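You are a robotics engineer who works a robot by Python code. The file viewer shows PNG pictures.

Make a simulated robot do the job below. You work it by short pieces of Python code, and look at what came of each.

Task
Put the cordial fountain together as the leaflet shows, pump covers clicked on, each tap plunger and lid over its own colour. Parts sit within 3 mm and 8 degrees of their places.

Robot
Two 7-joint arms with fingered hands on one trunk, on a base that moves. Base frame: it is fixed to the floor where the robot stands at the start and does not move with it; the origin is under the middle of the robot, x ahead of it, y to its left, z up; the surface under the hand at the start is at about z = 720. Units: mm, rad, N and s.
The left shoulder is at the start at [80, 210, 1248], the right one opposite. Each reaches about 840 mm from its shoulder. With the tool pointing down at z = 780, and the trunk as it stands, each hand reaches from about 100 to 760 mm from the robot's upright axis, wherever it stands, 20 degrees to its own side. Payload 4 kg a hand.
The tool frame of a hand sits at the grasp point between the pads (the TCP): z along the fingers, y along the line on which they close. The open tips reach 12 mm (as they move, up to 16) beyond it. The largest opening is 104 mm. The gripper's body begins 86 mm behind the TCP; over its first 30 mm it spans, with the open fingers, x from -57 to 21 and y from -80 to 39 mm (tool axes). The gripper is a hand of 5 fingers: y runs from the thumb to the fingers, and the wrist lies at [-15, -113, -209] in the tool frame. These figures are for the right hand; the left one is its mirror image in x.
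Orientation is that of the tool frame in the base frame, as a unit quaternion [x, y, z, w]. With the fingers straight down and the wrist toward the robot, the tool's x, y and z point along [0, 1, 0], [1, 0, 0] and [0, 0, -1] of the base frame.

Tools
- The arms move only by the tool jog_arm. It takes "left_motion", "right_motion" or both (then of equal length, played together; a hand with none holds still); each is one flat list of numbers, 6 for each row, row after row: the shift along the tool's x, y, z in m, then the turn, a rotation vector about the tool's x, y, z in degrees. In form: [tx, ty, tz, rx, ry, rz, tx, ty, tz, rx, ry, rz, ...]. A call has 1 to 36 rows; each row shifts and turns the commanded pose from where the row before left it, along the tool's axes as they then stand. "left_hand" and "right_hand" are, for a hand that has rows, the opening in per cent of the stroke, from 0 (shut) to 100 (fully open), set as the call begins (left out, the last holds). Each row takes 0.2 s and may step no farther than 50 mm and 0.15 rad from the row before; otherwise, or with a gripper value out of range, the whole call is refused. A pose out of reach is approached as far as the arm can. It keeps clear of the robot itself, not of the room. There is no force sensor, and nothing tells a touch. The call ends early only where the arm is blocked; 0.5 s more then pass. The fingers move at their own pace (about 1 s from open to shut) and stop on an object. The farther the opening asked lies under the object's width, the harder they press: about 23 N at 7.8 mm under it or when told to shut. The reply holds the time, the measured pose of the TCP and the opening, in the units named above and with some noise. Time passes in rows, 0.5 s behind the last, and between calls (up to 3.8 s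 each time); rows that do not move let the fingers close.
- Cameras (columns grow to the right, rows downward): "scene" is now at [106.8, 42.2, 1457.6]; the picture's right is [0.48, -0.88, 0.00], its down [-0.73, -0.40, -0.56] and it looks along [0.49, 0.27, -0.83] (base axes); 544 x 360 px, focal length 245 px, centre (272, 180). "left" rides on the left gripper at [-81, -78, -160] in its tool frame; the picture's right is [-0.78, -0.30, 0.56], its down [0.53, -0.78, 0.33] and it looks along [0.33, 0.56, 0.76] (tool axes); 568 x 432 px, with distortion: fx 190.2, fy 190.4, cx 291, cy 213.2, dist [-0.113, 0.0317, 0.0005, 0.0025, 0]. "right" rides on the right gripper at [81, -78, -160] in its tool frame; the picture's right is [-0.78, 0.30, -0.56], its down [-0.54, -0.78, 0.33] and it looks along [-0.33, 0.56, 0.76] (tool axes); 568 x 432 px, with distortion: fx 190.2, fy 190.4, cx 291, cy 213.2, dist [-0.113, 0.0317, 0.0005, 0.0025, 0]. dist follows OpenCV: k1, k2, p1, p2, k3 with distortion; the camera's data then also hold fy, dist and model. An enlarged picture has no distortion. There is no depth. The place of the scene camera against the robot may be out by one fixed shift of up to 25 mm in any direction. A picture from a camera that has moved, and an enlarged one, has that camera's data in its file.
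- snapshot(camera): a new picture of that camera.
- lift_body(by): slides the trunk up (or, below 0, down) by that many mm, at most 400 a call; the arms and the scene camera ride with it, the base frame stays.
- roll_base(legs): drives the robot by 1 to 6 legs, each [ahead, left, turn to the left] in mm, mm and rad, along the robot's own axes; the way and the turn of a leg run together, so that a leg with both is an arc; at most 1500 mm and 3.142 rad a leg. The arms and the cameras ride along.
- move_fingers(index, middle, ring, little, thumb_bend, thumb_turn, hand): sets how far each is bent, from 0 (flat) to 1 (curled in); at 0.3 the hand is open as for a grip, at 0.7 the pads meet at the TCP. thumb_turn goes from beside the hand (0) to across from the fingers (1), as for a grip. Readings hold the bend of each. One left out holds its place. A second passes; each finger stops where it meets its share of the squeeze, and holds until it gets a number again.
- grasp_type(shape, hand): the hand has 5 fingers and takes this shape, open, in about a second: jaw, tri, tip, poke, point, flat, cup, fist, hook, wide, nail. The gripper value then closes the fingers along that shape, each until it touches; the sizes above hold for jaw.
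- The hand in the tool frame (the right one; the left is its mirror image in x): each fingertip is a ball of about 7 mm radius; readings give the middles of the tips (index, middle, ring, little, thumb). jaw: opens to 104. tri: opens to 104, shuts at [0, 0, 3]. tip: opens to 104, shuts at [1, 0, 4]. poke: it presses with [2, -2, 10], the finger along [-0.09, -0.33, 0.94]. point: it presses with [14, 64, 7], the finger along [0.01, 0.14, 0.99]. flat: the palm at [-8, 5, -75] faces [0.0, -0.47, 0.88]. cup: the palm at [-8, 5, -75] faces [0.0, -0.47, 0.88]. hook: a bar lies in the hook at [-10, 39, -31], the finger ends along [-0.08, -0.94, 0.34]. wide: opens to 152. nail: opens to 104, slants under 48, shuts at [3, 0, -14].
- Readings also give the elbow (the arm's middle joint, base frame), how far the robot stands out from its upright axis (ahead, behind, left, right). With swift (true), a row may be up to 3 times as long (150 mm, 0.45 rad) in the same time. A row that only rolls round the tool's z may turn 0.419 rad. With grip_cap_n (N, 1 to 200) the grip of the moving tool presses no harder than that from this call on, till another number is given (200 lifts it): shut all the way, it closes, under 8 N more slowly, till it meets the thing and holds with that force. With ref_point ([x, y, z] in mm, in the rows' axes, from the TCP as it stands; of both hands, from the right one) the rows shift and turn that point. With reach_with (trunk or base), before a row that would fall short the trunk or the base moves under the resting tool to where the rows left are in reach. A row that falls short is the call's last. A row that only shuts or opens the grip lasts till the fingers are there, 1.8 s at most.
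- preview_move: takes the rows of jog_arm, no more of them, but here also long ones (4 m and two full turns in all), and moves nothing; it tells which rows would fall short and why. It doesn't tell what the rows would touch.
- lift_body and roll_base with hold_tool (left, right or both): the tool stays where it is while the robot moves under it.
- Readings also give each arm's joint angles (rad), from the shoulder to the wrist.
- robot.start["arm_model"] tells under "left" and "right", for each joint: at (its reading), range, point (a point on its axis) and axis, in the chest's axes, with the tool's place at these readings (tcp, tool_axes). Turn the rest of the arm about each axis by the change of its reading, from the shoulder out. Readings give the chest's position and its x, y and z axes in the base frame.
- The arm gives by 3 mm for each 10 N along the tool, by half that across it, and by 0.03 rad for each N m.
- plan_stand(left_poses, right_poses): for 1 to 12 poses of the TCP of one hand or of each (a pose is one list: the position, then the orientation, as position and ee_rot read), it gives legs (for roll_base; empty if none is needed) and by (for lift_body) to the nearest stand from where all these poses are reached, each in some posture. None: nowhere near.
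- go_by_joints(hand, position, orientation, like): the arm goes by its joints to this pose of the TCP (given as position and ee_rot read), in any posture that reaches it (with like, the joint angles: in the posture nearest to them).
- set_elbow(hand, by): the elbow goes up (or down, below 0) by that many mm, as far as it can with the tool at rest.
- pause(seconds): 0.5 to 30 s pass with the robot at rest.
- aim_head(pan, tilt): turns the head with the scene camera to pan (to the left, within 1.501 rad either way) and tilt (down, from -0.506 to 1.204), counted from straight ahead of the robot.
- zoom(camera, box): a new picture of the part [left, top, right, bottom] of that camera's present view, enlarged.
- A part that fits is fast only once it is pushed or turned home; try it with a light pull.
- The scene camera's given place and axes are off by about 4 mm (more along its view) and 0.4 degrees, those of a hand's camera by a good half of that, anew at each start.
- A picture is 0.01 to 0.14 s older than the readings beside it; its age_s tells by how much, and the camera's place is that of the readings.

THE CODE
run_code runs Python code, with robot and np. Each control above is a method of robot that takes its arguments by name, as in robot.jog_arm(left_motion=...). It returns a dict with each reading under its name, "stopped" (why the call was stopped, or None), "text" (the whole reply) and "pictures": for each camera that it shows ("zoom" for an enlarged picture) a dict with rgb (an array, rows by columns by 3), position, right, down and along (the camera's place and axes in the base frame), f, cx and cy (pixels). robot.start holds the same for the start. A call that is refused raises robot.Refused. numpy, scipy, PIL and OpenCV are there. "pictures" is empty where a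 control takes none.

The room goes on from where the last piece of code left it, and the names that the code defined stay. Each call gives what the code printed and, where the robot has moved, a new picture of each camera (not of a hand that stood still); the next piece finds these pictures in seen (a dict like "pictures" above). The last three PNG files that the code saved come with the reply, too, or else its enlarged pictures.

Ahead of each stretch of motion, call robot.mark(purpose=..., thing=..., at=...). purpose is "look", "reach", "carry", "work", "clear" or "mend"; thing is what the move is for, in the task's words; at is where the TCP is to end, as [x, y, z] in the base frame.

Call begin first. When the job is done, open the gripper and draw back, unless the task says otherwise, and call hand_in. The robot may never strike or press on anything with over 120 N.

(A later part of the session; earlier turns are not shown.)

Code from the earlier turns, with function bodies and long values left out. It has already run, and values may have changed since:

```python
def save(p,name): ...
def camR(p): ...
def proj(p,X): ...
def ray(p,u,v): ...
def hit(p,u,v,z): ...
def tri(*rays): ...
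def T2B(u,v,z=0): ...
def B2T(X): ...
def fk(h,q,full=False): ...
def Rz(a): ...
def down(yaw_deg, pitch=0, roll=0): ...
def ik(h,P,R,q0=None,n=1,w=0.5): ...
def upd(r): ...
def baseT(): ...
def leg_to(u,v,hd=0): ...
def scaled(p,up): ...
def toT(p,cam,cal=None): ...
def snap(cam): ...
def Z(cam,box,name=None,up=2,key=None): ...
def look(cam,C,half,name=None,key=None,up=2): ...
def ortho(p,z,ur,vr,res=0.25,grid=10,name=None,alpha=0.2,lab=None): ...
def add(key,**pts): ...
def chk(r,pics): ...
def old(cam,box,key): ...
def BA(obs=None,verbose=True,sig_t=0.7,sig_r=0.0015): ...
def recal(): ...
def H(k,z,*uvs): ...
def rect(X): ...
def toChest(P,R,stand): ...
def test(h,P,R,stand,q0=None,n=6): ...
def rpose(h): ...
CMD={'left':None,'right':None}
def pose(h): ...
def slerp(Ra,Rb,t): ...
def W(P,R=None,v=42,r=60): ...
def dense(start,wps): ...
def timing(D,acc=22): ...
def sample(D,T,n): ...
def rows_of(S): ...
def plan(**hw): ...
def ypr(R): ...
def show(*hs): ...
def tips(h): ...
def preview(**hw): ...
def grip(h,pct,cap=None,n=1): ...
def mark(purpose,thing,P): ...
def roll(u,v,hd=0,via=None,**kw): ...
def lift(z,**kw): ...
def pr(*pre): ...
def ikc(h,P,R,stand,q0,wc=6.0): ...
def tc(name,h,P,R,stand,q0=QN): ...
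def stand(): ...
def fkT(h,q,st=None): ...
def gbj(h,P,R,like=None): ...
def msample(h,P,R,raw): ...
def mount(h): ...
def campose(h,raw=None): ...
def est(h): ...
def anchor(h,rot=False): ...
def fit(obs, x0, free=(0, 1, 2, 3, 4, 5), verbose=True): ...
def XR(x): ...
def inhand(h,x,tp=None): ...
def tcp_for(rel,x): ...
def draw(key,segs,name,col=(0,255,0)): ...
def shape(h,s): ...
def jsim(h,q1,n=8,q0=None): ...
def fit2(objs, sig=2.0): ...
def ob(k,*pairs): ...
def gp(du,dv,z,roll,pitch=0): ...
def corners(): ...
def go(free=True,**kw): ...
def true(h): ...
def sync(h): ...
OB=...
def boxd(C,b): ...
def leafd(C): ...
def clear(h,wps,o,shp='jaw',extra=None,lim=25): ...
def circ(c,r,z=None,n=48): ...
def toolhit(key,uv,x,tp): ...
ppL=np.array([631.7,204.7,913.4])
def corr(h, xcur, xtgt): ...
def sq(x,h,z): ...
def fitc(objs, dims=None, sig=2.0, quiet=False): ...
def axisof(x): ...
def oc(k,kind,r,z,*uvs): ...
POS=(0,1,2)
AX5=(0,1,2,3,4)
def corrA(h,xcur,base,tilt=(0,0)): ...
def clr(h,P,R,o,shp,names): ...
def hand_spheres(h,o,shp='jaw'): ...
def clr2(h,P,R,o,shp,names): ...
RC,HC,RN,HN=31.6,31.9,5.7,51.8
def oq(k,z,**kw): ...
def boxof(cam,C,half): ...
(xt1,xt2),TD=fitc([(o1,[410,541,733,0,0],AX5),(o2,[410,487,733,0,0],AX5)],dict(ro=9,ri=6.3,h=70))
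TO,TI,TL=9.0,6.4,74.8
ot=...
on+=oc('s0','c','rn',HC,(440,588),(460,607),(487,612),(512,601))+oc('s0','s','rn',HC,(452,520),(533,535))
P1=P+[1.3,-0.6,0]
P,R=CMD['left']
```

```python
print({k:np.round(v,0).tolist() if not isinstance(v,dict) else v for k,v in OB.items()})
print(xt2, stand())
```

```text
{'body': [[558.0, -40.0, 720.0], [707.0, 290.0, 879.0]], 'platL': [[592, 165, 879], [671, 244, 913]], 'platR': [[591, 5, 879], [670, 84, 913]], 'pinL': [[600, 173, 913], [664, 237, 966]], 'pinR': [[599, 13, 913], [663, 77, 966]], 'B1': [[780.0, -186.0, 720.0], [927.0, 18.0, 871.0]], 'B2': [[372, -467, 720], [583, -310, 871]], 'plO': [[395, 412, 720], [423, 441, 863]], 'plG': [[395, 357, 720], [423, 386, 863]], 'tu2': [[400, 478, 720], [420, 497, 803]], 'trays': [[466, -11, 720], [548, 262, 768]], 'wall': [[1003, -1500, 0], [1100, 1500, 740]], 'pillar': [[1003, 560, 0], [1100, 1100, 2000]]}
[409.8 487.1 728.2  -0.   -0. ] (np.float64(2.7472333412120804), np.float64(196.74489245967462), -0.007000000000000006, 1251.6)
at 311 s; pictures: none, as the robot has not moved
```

```python
OB['tuR']=[[622,36,945],[641,55,1021]]
for yaw in (-15,-20,-30,-40,-50):
    Rg=down(yaw); Pg=xt2[:3]+[0,0,50]-Rg@[0,0,3.7]
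    print(yaw,clr2('left',Pg,Rg,33,'tri',['plO','plG','leaflet']))
    tc('g','left',Pg,Rg,stand()); tc('p','left',ppL+[0,0,110],Rg,stand())
```

```text
-15 {'plO': (18, [-12, 30, -75]), 'plG': (71, [-12, 30, -75]), 'leaflet': (303, [12, 40, -34])}
g err 0.0 [-0.48, -0.14, 0.9, 1.71, 0.53, -1.13, -0.75] margin 0.85 elbow [ 28. 417. 955.]
p err 0.0 [0.24, 1.31, -1.26, 1.21, 0.83, -1.24, 0.67] margin 0.76 elbow [ 359.  490. 1168.]
-20 {'plO': (15, [-12, 30, -75]), 'plG': (69, [-12, 40, -35]), 'leaflet': (303, [12, 40, -34])}
g err 0.0 [-0.48, -0.1, 0.95, 1.69, 0.56, -1.19, -0.88] margin 0.81 elbow [ 40. 410. 953.]
p err 0.0 [0.25, 1.3, -1.23, 1.21, 0.86, -1.22, 0.55] margin 0.79 elbow [ 357.  494. 1164.]
-30 {'plO': (10, [-12, 30, -75]), 'plG': (62, [-12, 40, -35]), 'leaflet': (300, [43, 30, -42])}
g err 0.1 [0.42, 0.01, 0.16, 1.63, 0.58, -1.35, -1.14] margin 0.66 elbow [ 68. 396. 950.]
p err 0.0 [0.27, 1.28, -1.19, 1.18, 0.97, -1.17, 0.3] margin 0.83 elbow [ 354.  498. 1158.]
-40 {'plO': (5, [-12, 40, -35]), 'plG': (57, [-12, 40, -35]), 'leaflet': (297, [43, 30, -42])}
g err 0.1 [0.72, 0.07, -0.13, 1.57, 0.63, -1.45, -1.29] margin 0.55 elbow [ 83. 409. 950.]
p err 0.0 [0.28, 1.28, -1.15, 1.13, 1.09, -1.16, 0.05] margin 0.85 elbow [ 353.  498. 1156.]
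-50 {'plO': (-1, [-12, 40, -35]), 'plG': (52, [-12, 40, -35]), 'leaflet': (296, [43, 30, -42])}
g err 0.1 [0.9, 0.15, -0.34, 1.5, 0.69, -1.54, -1.41] margin 0.47 elbow [ 94. 429. 951.]
p err 0.0 [0.27, 1.28, -1.11, 1.05, 1.21, -1.16, -0.21] margin 0.84 elbow [ 354.  495. 1156.]
at 311 s; pictures: none, as the robot has not moved
```

```python
P,R=CMD['left']; Rg=down(-22); Pg=xt2[:3]+[0,0,50]-Rg@[0,0,3.7]
wp=[W(P+[0,0,50],R,v=20),W([580,170,1055],slerp(R,Rg,0.3)),W([450,430,975],Rg),W(Pg+[0,0,120],Rg),W(Pg+[0,0,45],Rg,v=30)]
clear('left',wp,33,'tri')
mark('clear','yellow tube on the lime pump cover',P+[0,0,50])
go(left=[W(P+[0,0,2],R,v=2),W(P+[0,0,2],R),W(P+[0,0,50],R,v=20)],lg=32,pre=1,grip_cap_n=200,free=False)
mark('reach','second yellow tube',Pg)
go(left=wp[1:])
look('left',xt2[:3]+[0,0,45],[25,25,50],'l0'); look('scene',xt2[:3]+[0,0,55],[30,30,60],'s0')
```

```text
near pinR 18 at [631.0, 44.0, 996.0] part [9.0, 24.0, 4.0]
  near plO 18 at [410.0, 487.0, 827.0] part [-12.0, 40.0, -35.0]
  near tu2 16 at [410.0, 487.0, 827.0] part [-9.0, 24.0, 3.0]
  near tuR 2 at [631.0, 44.0, 996.0] part [-0.0, -24.0, 2.0]
4 rows: every row is in reach
left P [ 632.9   43.3 1046.8] ypr [-57.7   1.6   2.3] open 34.0 | read-cmd [ 1.8 -0.4  1.1] [0.  0.1 0.3] elbow [ 379.  352. 1203.] q [-0.24, 1.45, -1.1, 0.58, 1.23, -1.11, -0.29]
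t 313.3 chest z 1251.6 stopped None
   cam-cmd left [ 2.6 -0.5  0.4]
17 rows: every row is in reach
left P [408.5 486.4 825.8] ypr [-21.9  -0.    0.2] open 33.9 | read-cmd [-1.3 -0.6 -1.1] [ 0.1 -0.1  0.1] elbow [  21.  629. 1053.] q [1.78, 0.85, -1.97, 1.82, 0.88, -0.81, -0.18]
t 317.0 chest z 1249.8 stopped None
   cam-cmd left [-1.4 -0.9 -1.2]
at 317 s; pictures: scene, left, l0.png, s0.png
```

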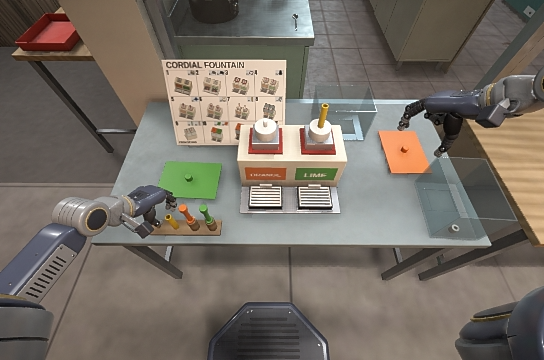

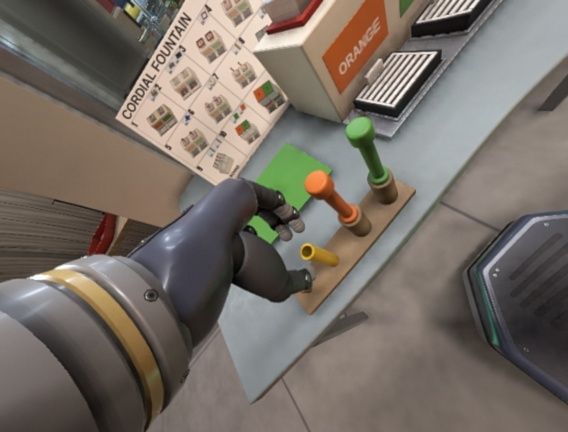

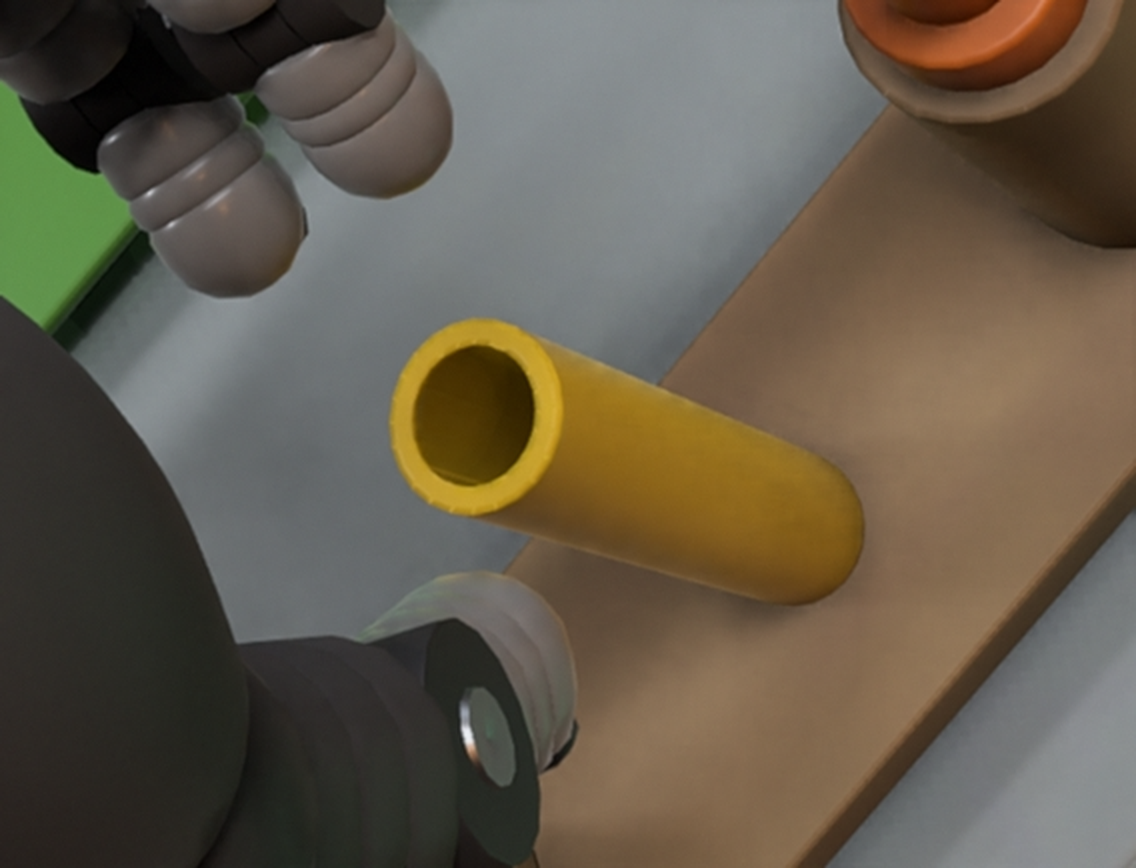

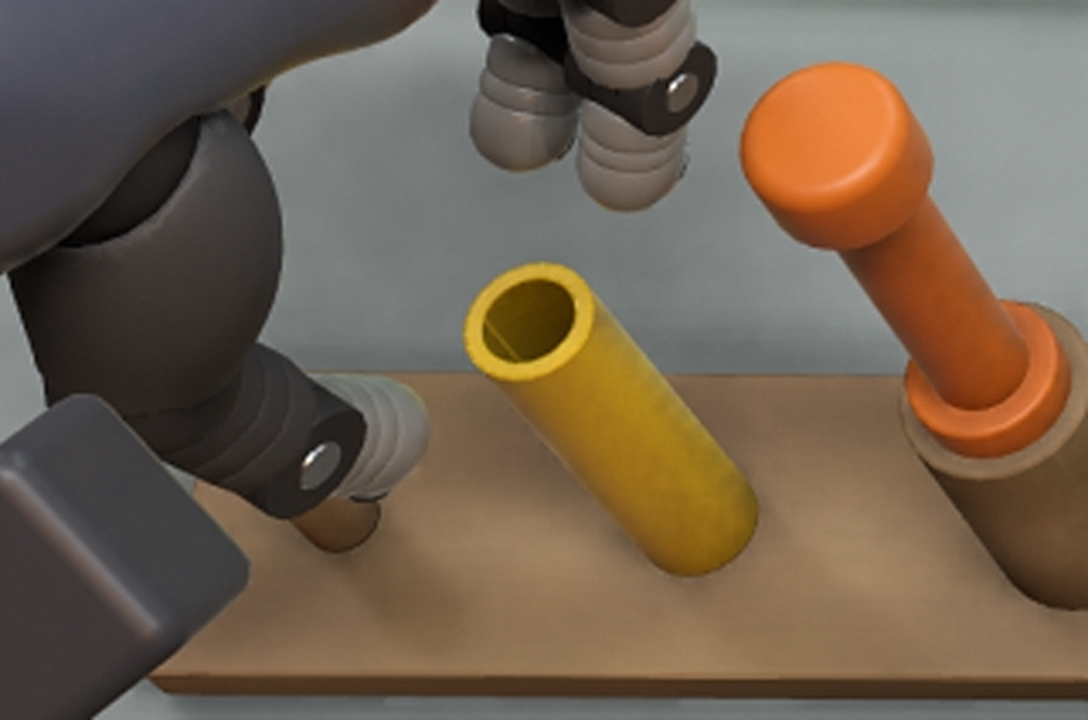

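```python
ot=oc('l0','c',TO,TL,(390,420),(480,318),(562,410),(470,516))+oc('l0','c',TO,0,(864,525),(843,475),(845,582),(795,605))+oc('l0','s',TO,0,(600,361),(780,437),(560,543),(720,590))
ot+=oc('s0','c',TO,TL,(464,330),(545,262),(595,310),(515,381))+oc('s0','c',TO,0,(759,515),(735,558),(690,576))+oc('s0','s',TO,0,(640,345),(720,450),(540,440),(620,530))
xt2=fitc([(ot,xt2,POS)])[0][0]
print('in tool',est('left')[1].T@(xt2[:3]+[0,0,50]-est('left')[0]))
Z('scene',[160,55,290,150],'lf'); Z('scene',[165,116,235,150],'lf1'); Z('scene',[222,92,292,150],'lf2')
```

```text
fit [409.5 486.4 728.8  -0.   -0. ]
dims {} res [1, 0, 1, 2, 0, 1, 0, 2, 1, 2, 0, 1, 0, 1, 1, 1, 0, 0, 1, 2, 2, 1, 2] shifts {'l0': [-0.2, 0.8, 0.4], 's0': [0.2, -0.8, -0.4]}
in tool [ 0.3  1.  47. ]
at 317 s; pictures: lf.png, lf1.png, lf2.png
```

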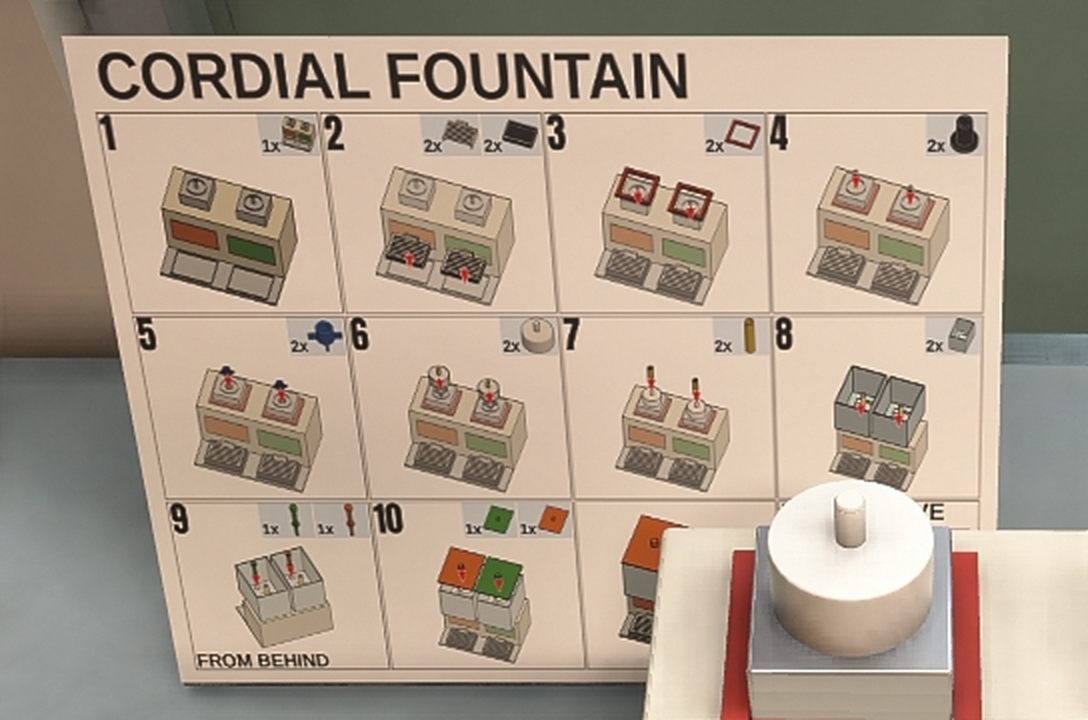

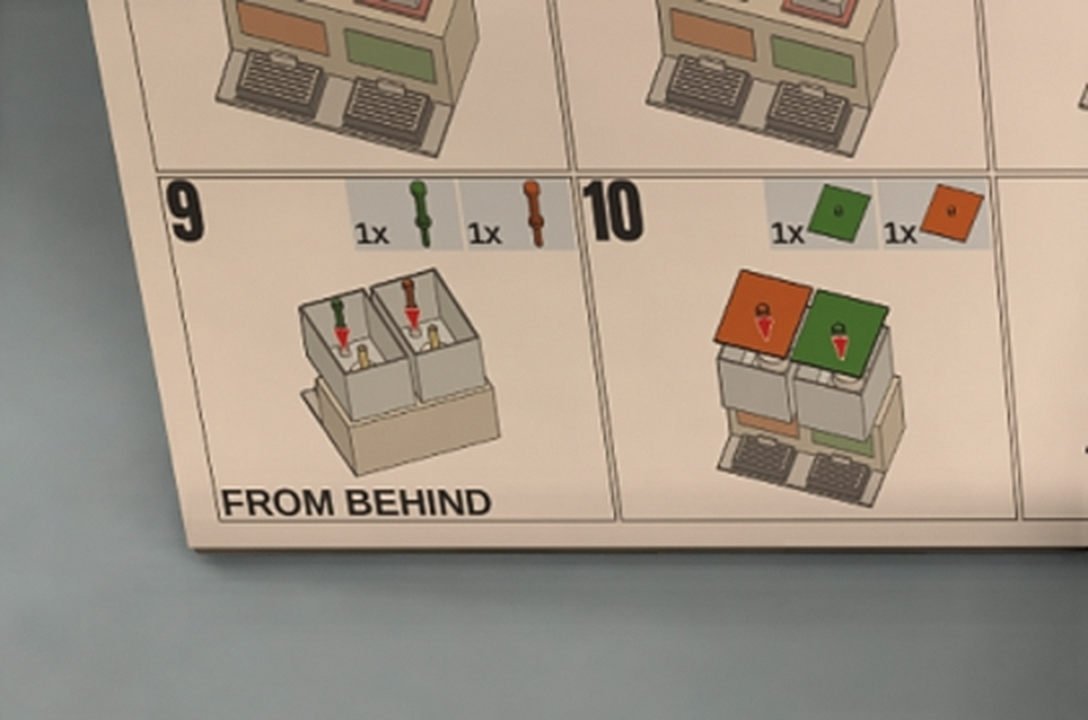

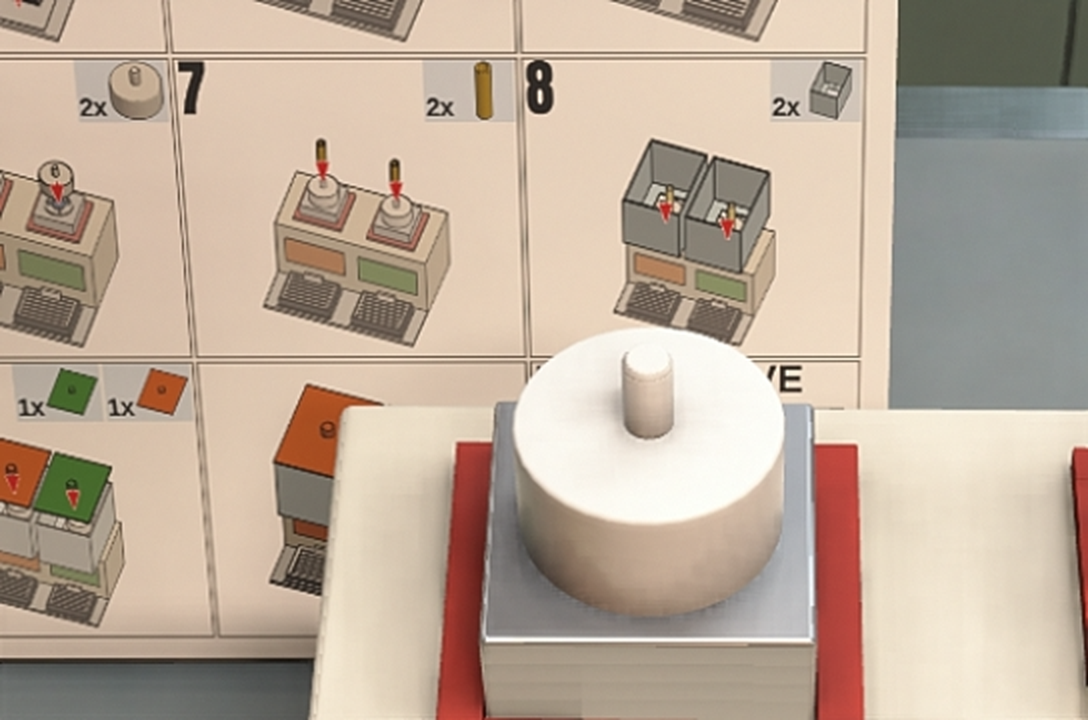

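```python
look('left',[409,426,800],[22,22,72],key='plO_l'); look('left',[409,371,800],[22,22,72],key='plG_l'); look('scene',[409,400,800],[30,55,72],key='pl_s')
P,R=CMD['left']; Pg=xt2[:3]+[0,0,50]-Rg@[0,0,3.7]; Pc=Pg+(P-est('left')[0])*0.7
mark('reach','second yellow tube',Pg)
go(left=[W(Pc+[0,0,10],Rg,v=18),W(Pc,Rg,v=8)])
grip('left',0,cap=8,n=4)
look('left',xt2[:3]+[0,0,40],[25,25,45],'l0'); look('scene',xt2[:3]+[0,0,45],[30,30,50],'s0')
```

```text
4 rows: every row is in reach
left P [410.9 487.4 784.2] ypr [-21.9  -0.    0.3] open 33.9 | read-cmd [0.4 0.5 0.9] [ 0.3 -0.1  0.1] elbow [  40.  646. 1070.] q [1.7, 0.9, -2.08, 1.7, 0.87, -0.62, -0.12]
t 318.7 chest z 1249.3 stopped None
   cam-cmd left [0.5 0.1 1.9]
left P [411.4 487.  784. ] ypr [-21.9  -0.    0.3] open 10.3 | read-cmd [0.9 0.1 0.7] [ 0.3 -0.1  0.1] elbow [  37.  643. 1071.] q [1.7, 0.89, -2.08, 1.7, 0.86, -0.62, -0.12]
t 321.2 chest z 1249.3 stopped None
[[-9.4, 10.9, 3.3], [8.0, 9.3, 4.0], [25.4, -5.7, -63.8], [35.8, -6.7, -69.2], [-1.0, -13.6, 3.2]]
at 321 s; pictures: scene, left, l0.png, s0.png
```

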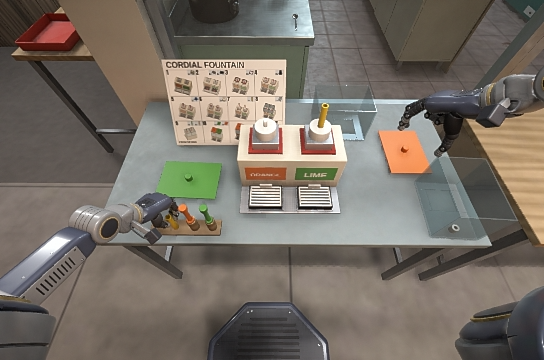

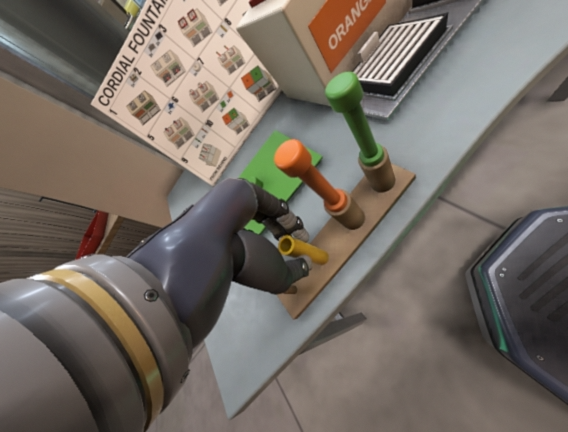

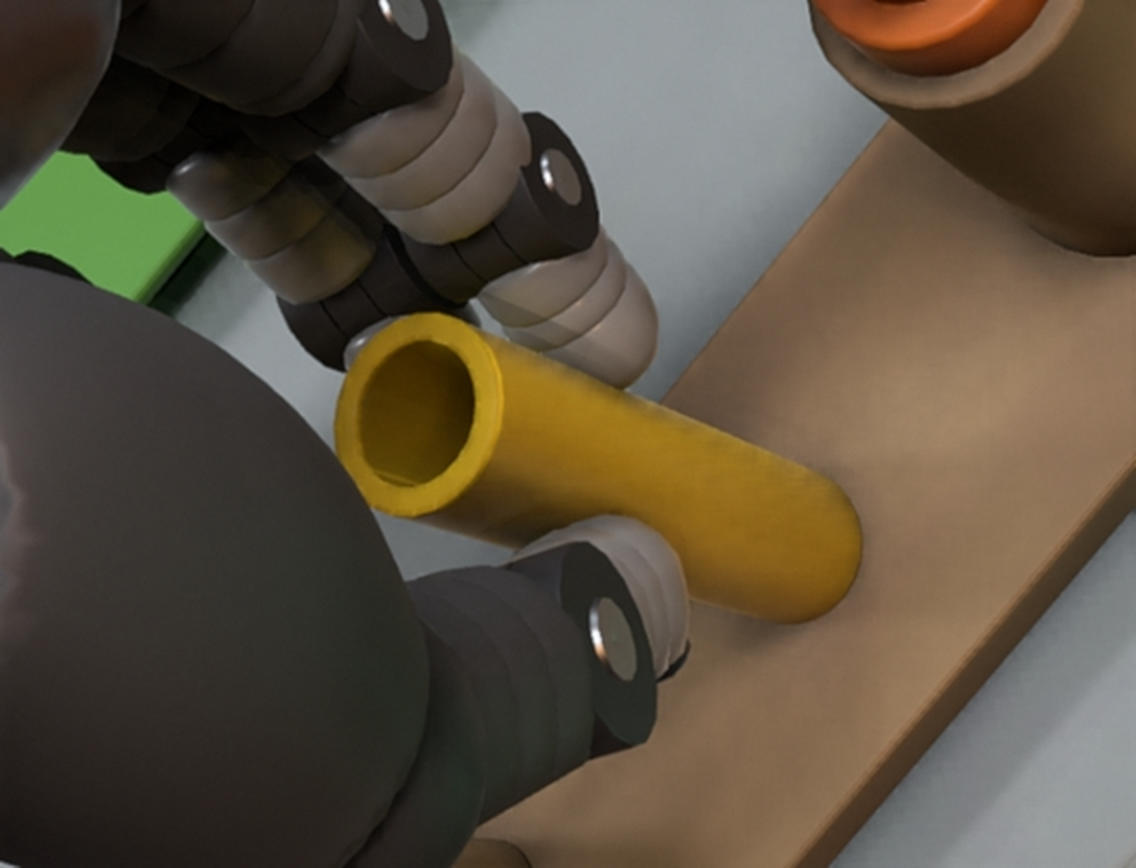

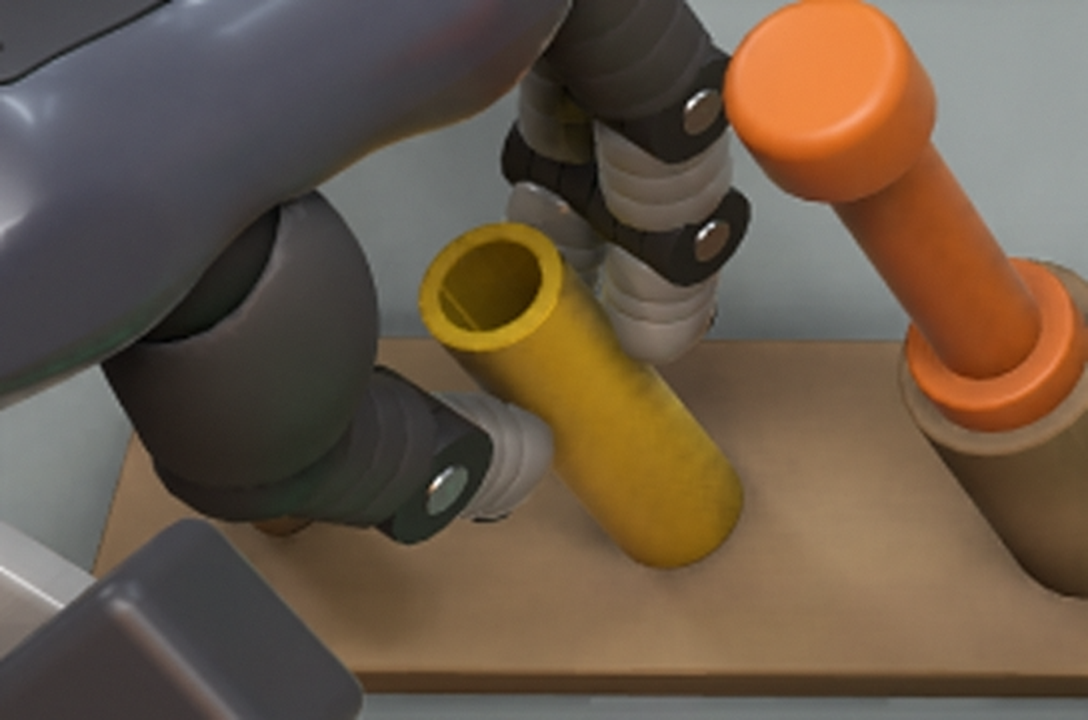

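```python
P,R=CMD['left']; rel=est('left')[1].T@(xt2[:3]-est('left')[0]); print(rel)
Rp=down(-35); Pp=ppL+[0,0,HN+9]-Rp@rel
del OB['tu2']
wp=[W(P+[0,0,36],R,v=9),W(P+[0,0,150],R,v=35),W([500,380,1030],slerp(R,Rp,0.5)),W(Pp+[-20,25,22],Rp),W(Pp+[0,0,10],Rp,v=20),W(Pp,Rp,v=8)]
clear('left',wp,12,'tri',extra=[(rel-[0,0,5],9)])
mark('carry','second yellow tube to the orange pump cover',Pp+[0,0,-29])
go(left=wp)
C=ppL+[0,0,80]
look('right',C,[22,22,50],'r0'); look('left',C,[25,25,50],'l0'); look('scene',C,[22,22,50],'s0')
```

```text
[-1.2 -0.6 55.1]
  near pinL 4 at [633.0, 205.0, 1029.0] part [-1.0, -1.0, 50.0]
  near plO 15 at [410.0, 487.0, 783.0] part [-12.0, 30.0, -75.0]
19 rows: every row is in reach
left P [ 632.3  206.7 1030.5] ypr [-34.8  -0.1  -0.1] open 10.7 | read-cmd [-0.7  1.3  1.2] [-0.1 -0.   0.2] elbow [ 360.  520. 1202.] q [0.32, 1.42, -1.38, 1.17, 1.2, -1.05, 0.26]
t 326.1 chest z 1251.4 stopped None
   cam-cmd left [-1.2  0.3  1.5]
at 326 s; pictures: scene, left, r0.png, l0.png, s0.png
```

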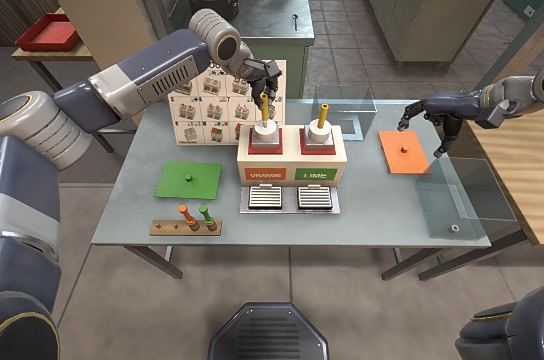

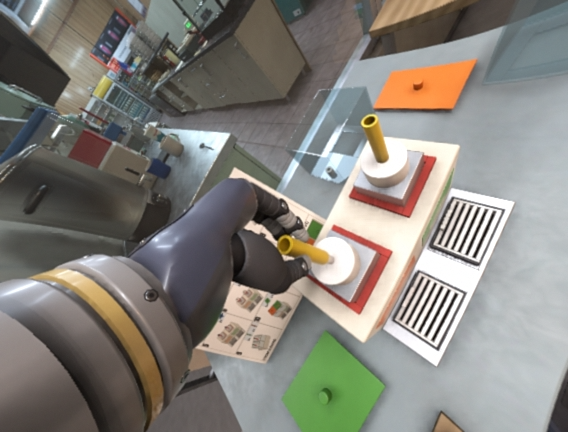

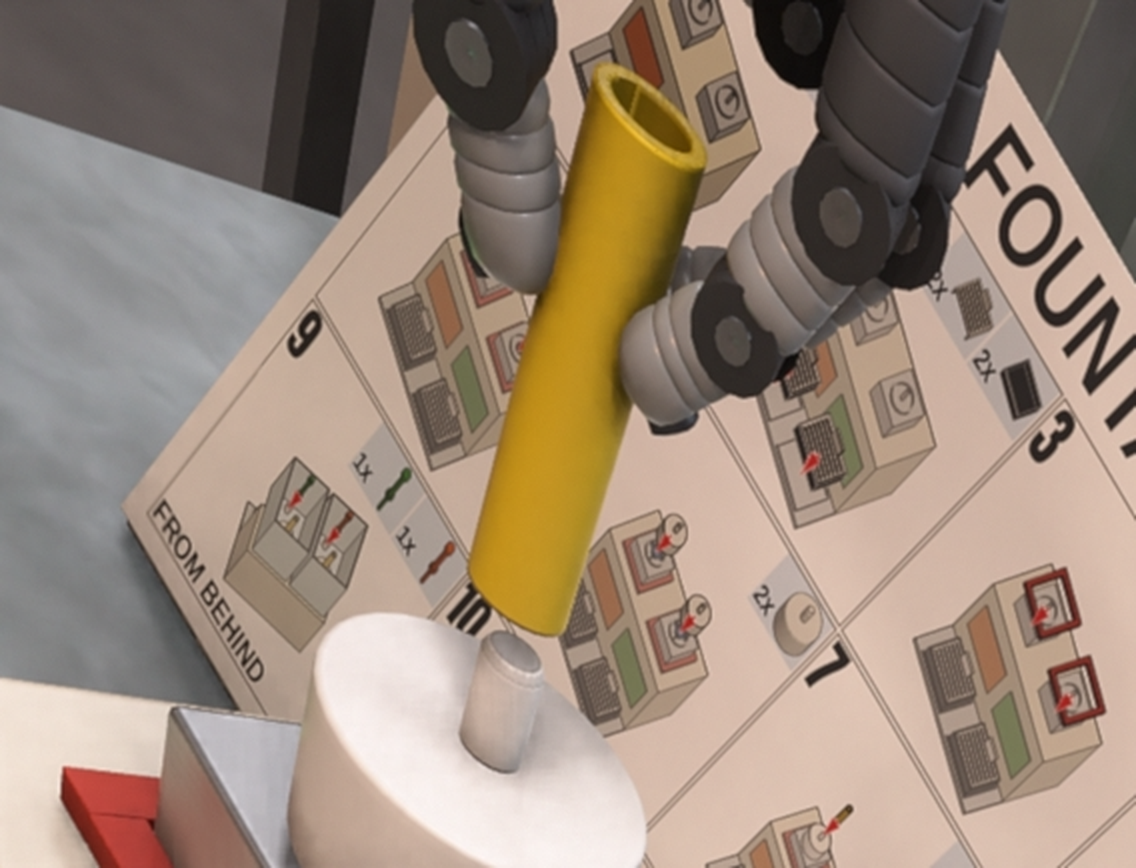

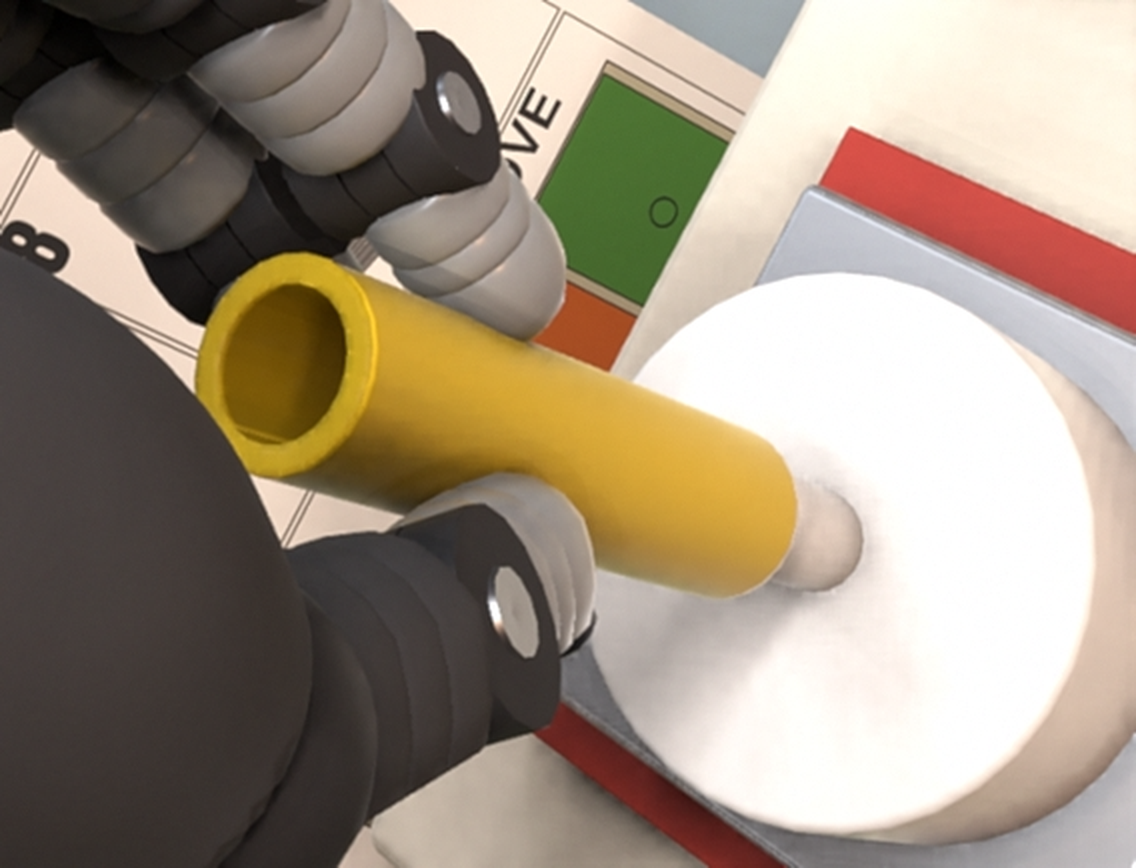

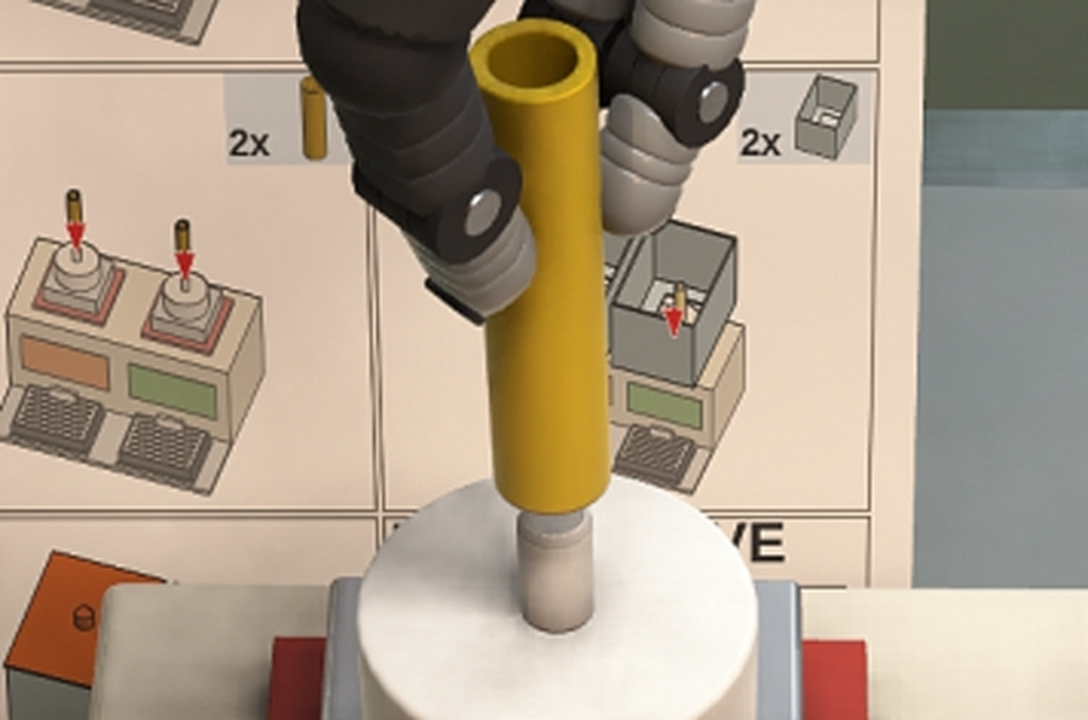

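```python
ot=oc('r0','c',TO,0,(469,573),(490,602),(520,625),(553,636))+oc('r0','s',TO,0,(478,533),(510,398),(570,180),(570,608),(615,455),(690,220))+oc('r0','c',TO,TL,(608,64),(706,160),(660,88),(640,140))
ot+=oc('l0','c',TO,0,(796,505),(785,460),(765,438),(785,555),(750,590),(720,597))+oc('l0','s',TO,0,(400,288),(700,409),(620,574),(350,498))+oc('l0','c',TO,TL,(377,340),(305,252),(196,380),(275,477))
ot+=oc('s0','c',TO,0,(497,488),(520,507),(553,513),(590,504))+oc('s0','s',TO,0,(486,350),(494,460),(604,250),(609,460),(598,100))+oc('s0','c',TO,TL,(533,103),(597,57),(535,17),(471,60))
on=oc('r0','c','rn',HC,(459,737),(475,758),(505,772))+oc('r0','s','rn',HC,(468,695),(476,660),(530,725),(541,685))+oc('r0','c',4.9,HN,(497,631),(541,667))
on+=oc('l0','c','rn',HC,(863,540),(845,500),(848,577),(815,591))
on+=oc('s0','c','rn',HC,(523,615),(540,630),(560,633),(585,624))+oc('s0','s','rn',HC,(518,545),(593,545),(594,595),(521,595))
(xt,xn),_=fitc([(ot,[631,205,974,0,0],AX5),(on,[*ppL,0,0],POS)],dict(rn=5.8))
```

```text
fit [630.2 205.1 975.4   1.6   0.9]
fit [632.5 205.  912.8   0.    0. ]
dims {'rn': 5.8} res [0, 1, 0, 1, 2, 0, 3, 2, 3, 1, 1, 1, 4, 2, 1, 1, 0, 1, 1, 1, 1, 0, 0, 1, 0, 0, 1, 1, 0, 0, 0, 0, 0, 1, 0, 2, 1, 2, 1, 2, 2, 1, 0, 1, 0, 1, 0, 1, 1, 0, 0, 0, 1, 0, 0, 0, 0, 0, 1, 0, 0, 0] shifts {'r0': [0.0, -0.4, 0.0], 'l0': [0.7, 0.5, -0.4], 's0': [-0.7, -0.1, 0.4]}
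at 326 s; pictures: none, as the robot has not moved
```

```python
Pn,Rn=corrA('left',xt,xn[:3]+[0,0,HN+1.5])
print(Pn-CMD['left'][0],ypr(Rn))
go(left=[W(Pn+[0,0,3],Rn,v=4),W(Pn,Rn,v=3)])
C=ppL+[0,0,48]
look('right',C,[13,13,20],'r0'); look('left',C,[13,13,20],'l0'); look('scene',C,[13,13,20],'s0')
```

```text
[ 0.8 -1.  -9.2] [-35.   -0.8   1.6]
left P [ 633.4  204.5 1020.9] ypr [-35.   -0.7   1.5] open 10.7 | read-cmd [-0.4  0.2  0.8] [-0.   0.1  0. ] elbow [ 357.  519. 1197.] q [0.31, 1.4, -1.4, 1.18, 1.16, -1.03, 0.28]
t 327.2 chest z 1251.4 stopped None
   cam-cmd left [-0.7  0.4 -0.1]
at 327 s; pictures: scene, left, r0.png, l0.png, s0.png
```

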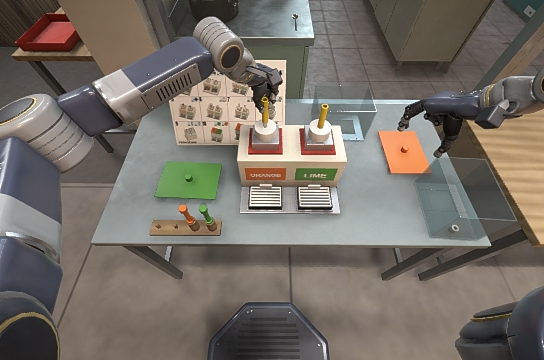

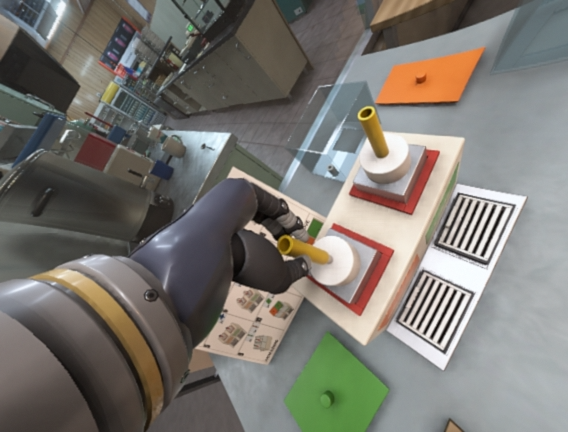

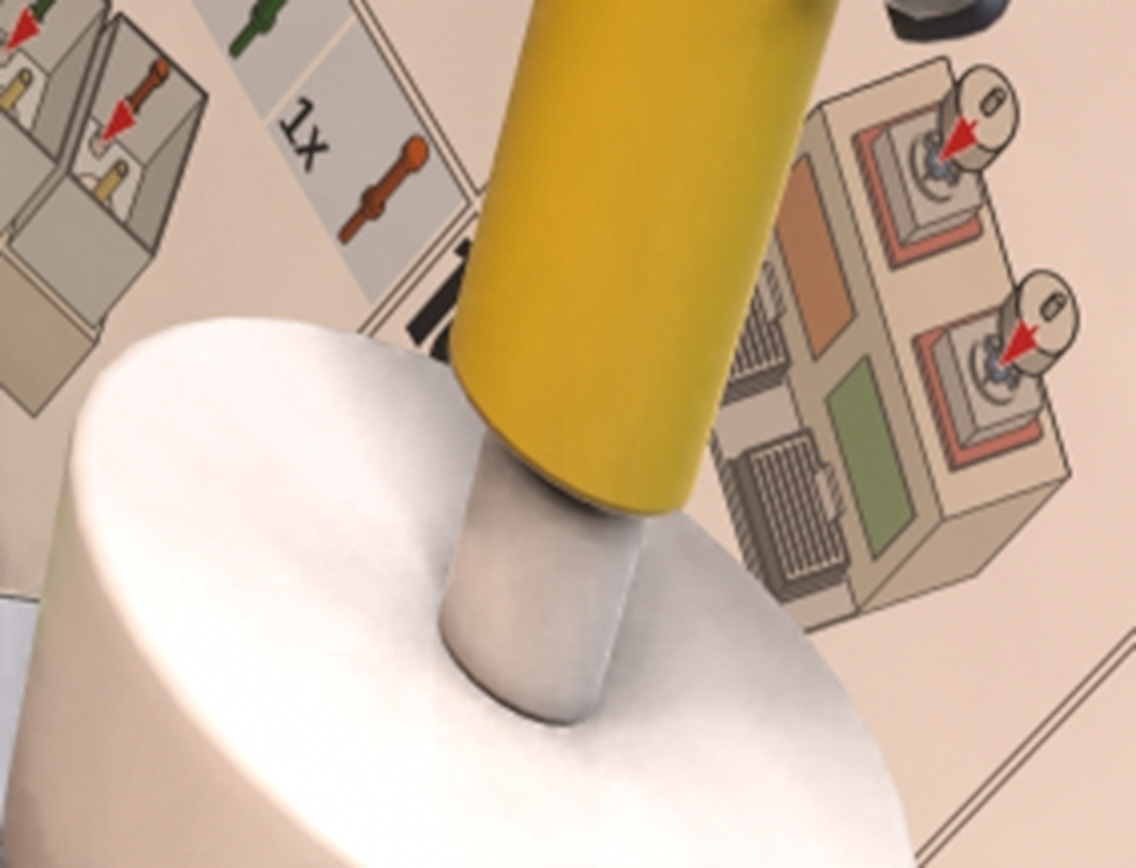

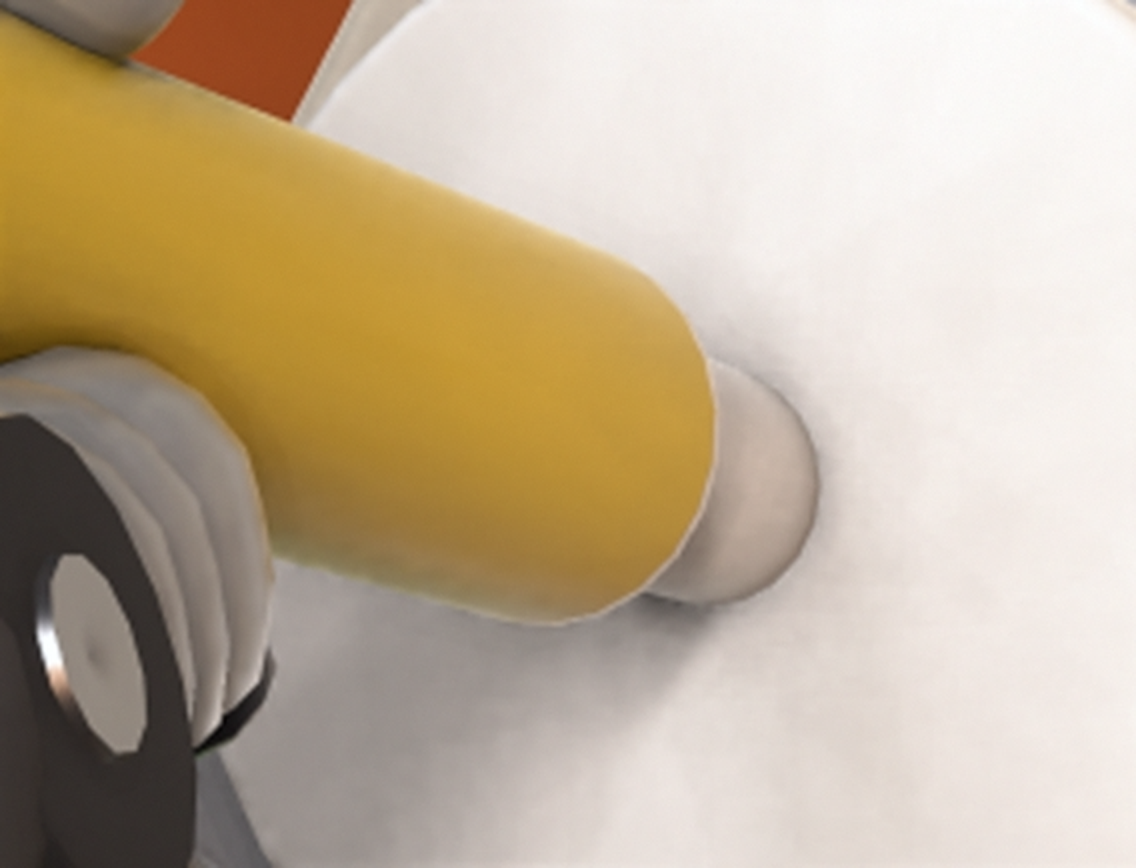

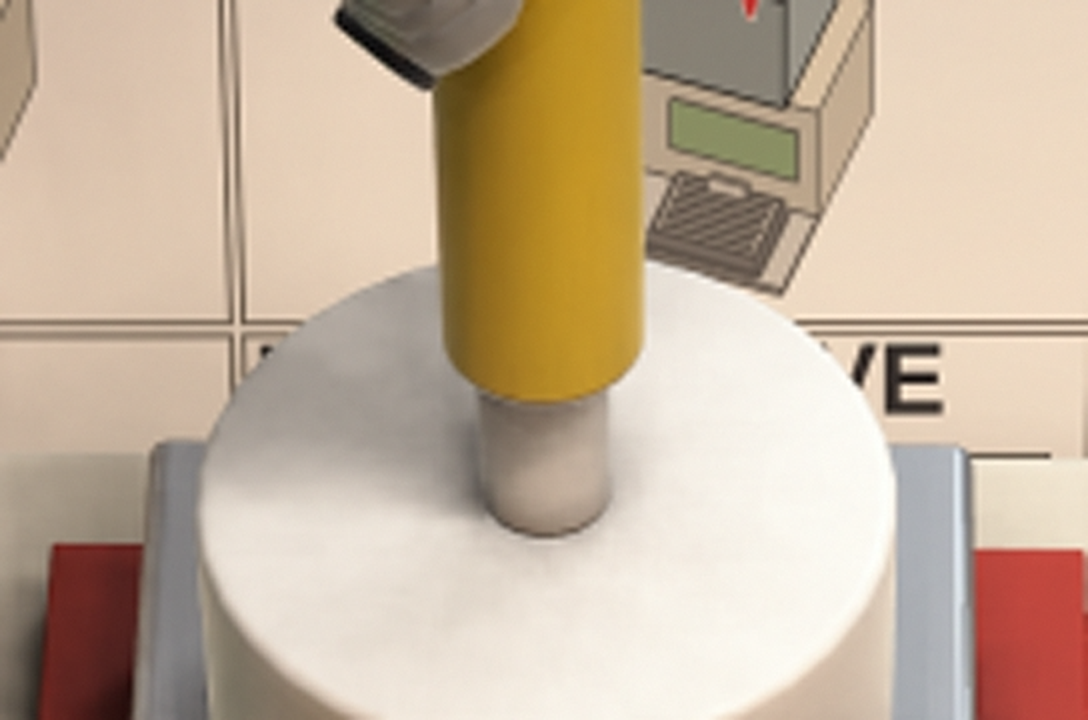

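```python
P,R=CMD['left']
go(left=[W(P+[0.2,0,-6],R,v=1.8),W(P+[0.2,0,-17],R,v=3.6),W(P+[0.2,0,-23.5],R,v=2.2)],free=False)
C=ppL+[0,0,60]
look('right',C,[22,22,45],'r0'); look('scene',C,[22,22,45],'s0')
```

```text
10 rows: every row is in reach
left P [ 635.1  203.3 1000.6] ypr [-34.9  -0.8   1.5] open 10.9 | read-cmd [ 1.2 -1.1  4. ] [-0.1  0.1  0.1] elbow [ 358.  514. 1181.] q [0.3, 1.36, -1.41, 1.16, 1.12, -0.99, 0.27]
t 329.7 chest z 1251.9 stopped None
   cam-cmd left [ 1.7 -0.   4.2]
at 330 s; pictures: scene, left, r0.png, s0.png
```

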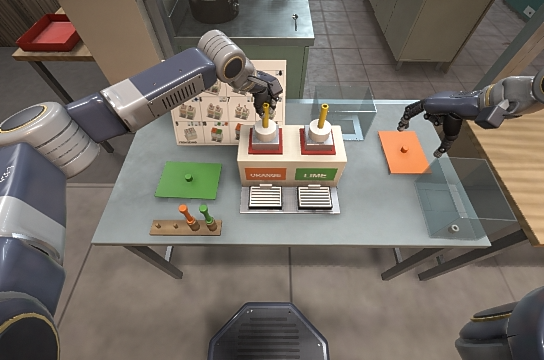

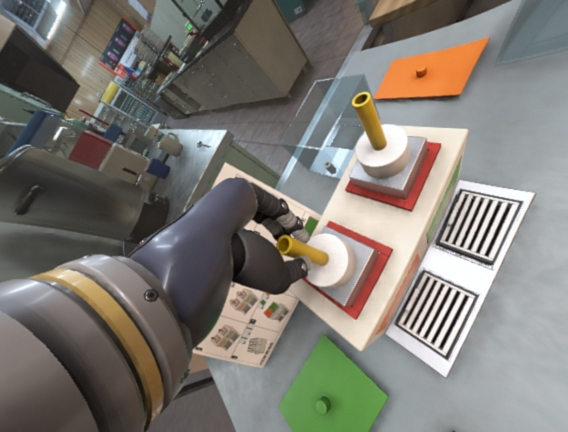

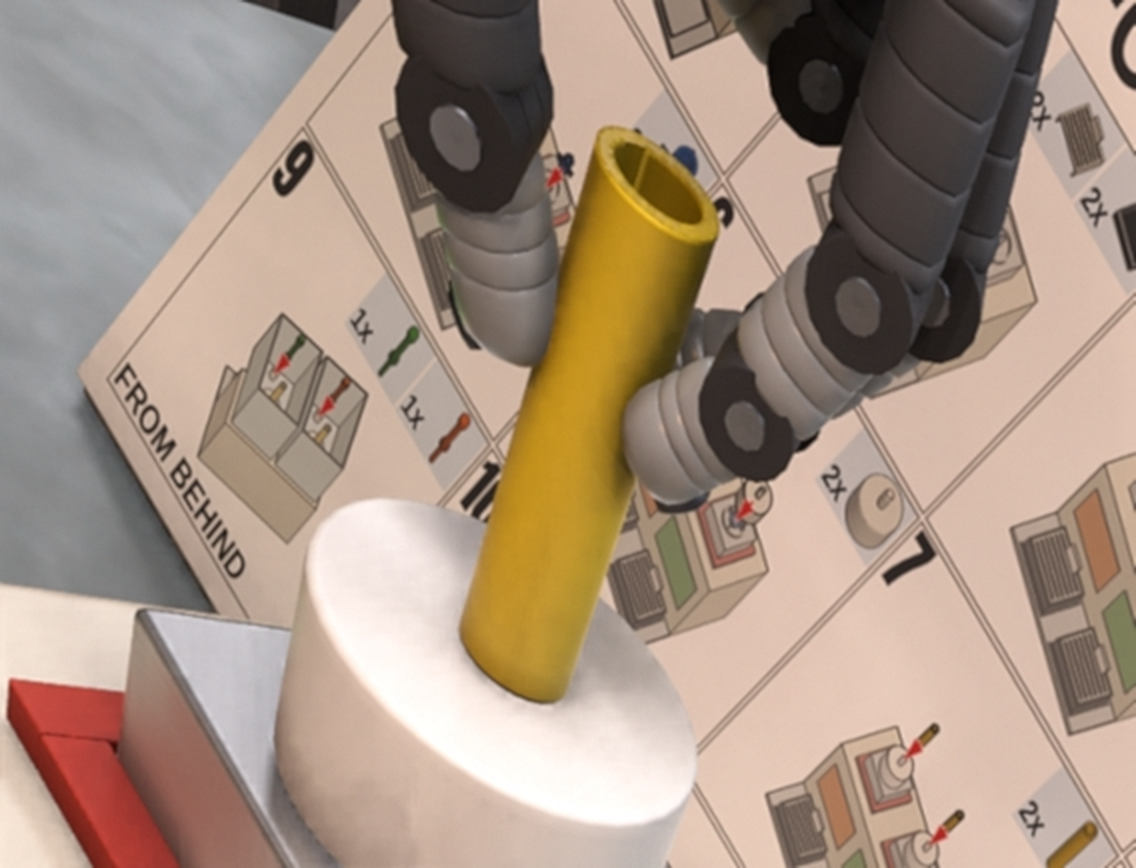

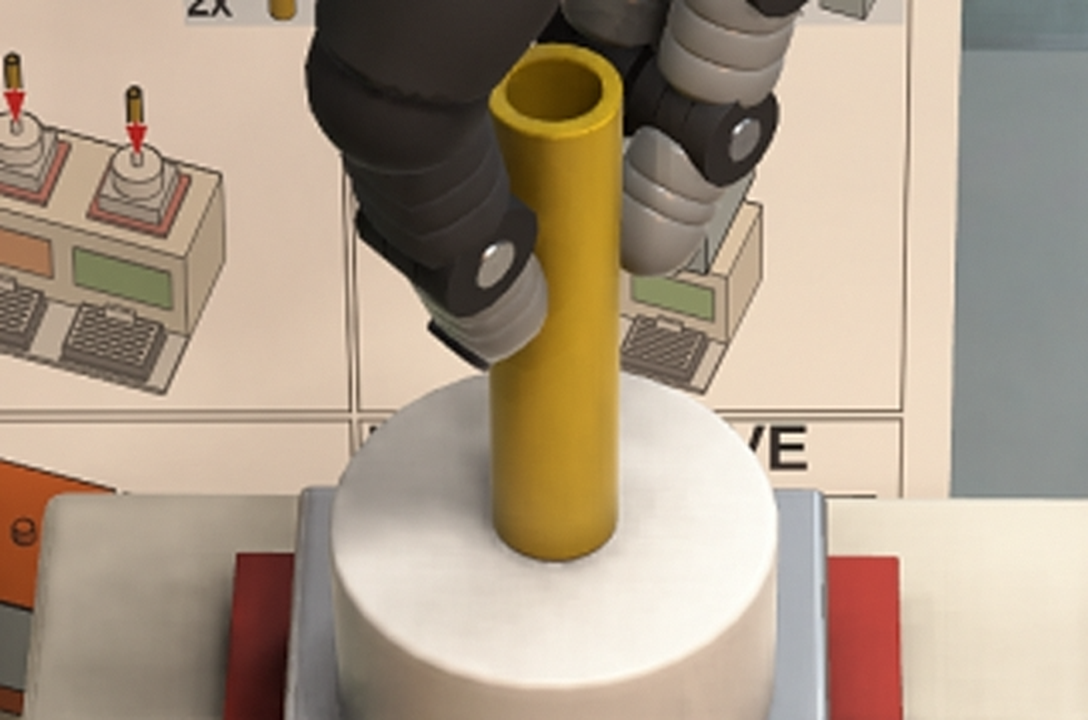

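```python
look('scene',[478,-390,795],[110,85,78],'b2s'); look('scene',[853,-83,795],[78,105,78],'b1s'); look('right',[853,-83,795],[78,105,78],'b1r')
```

```text
at 330 s; pictures: b2s.png, b1s.png, b1r.png
```

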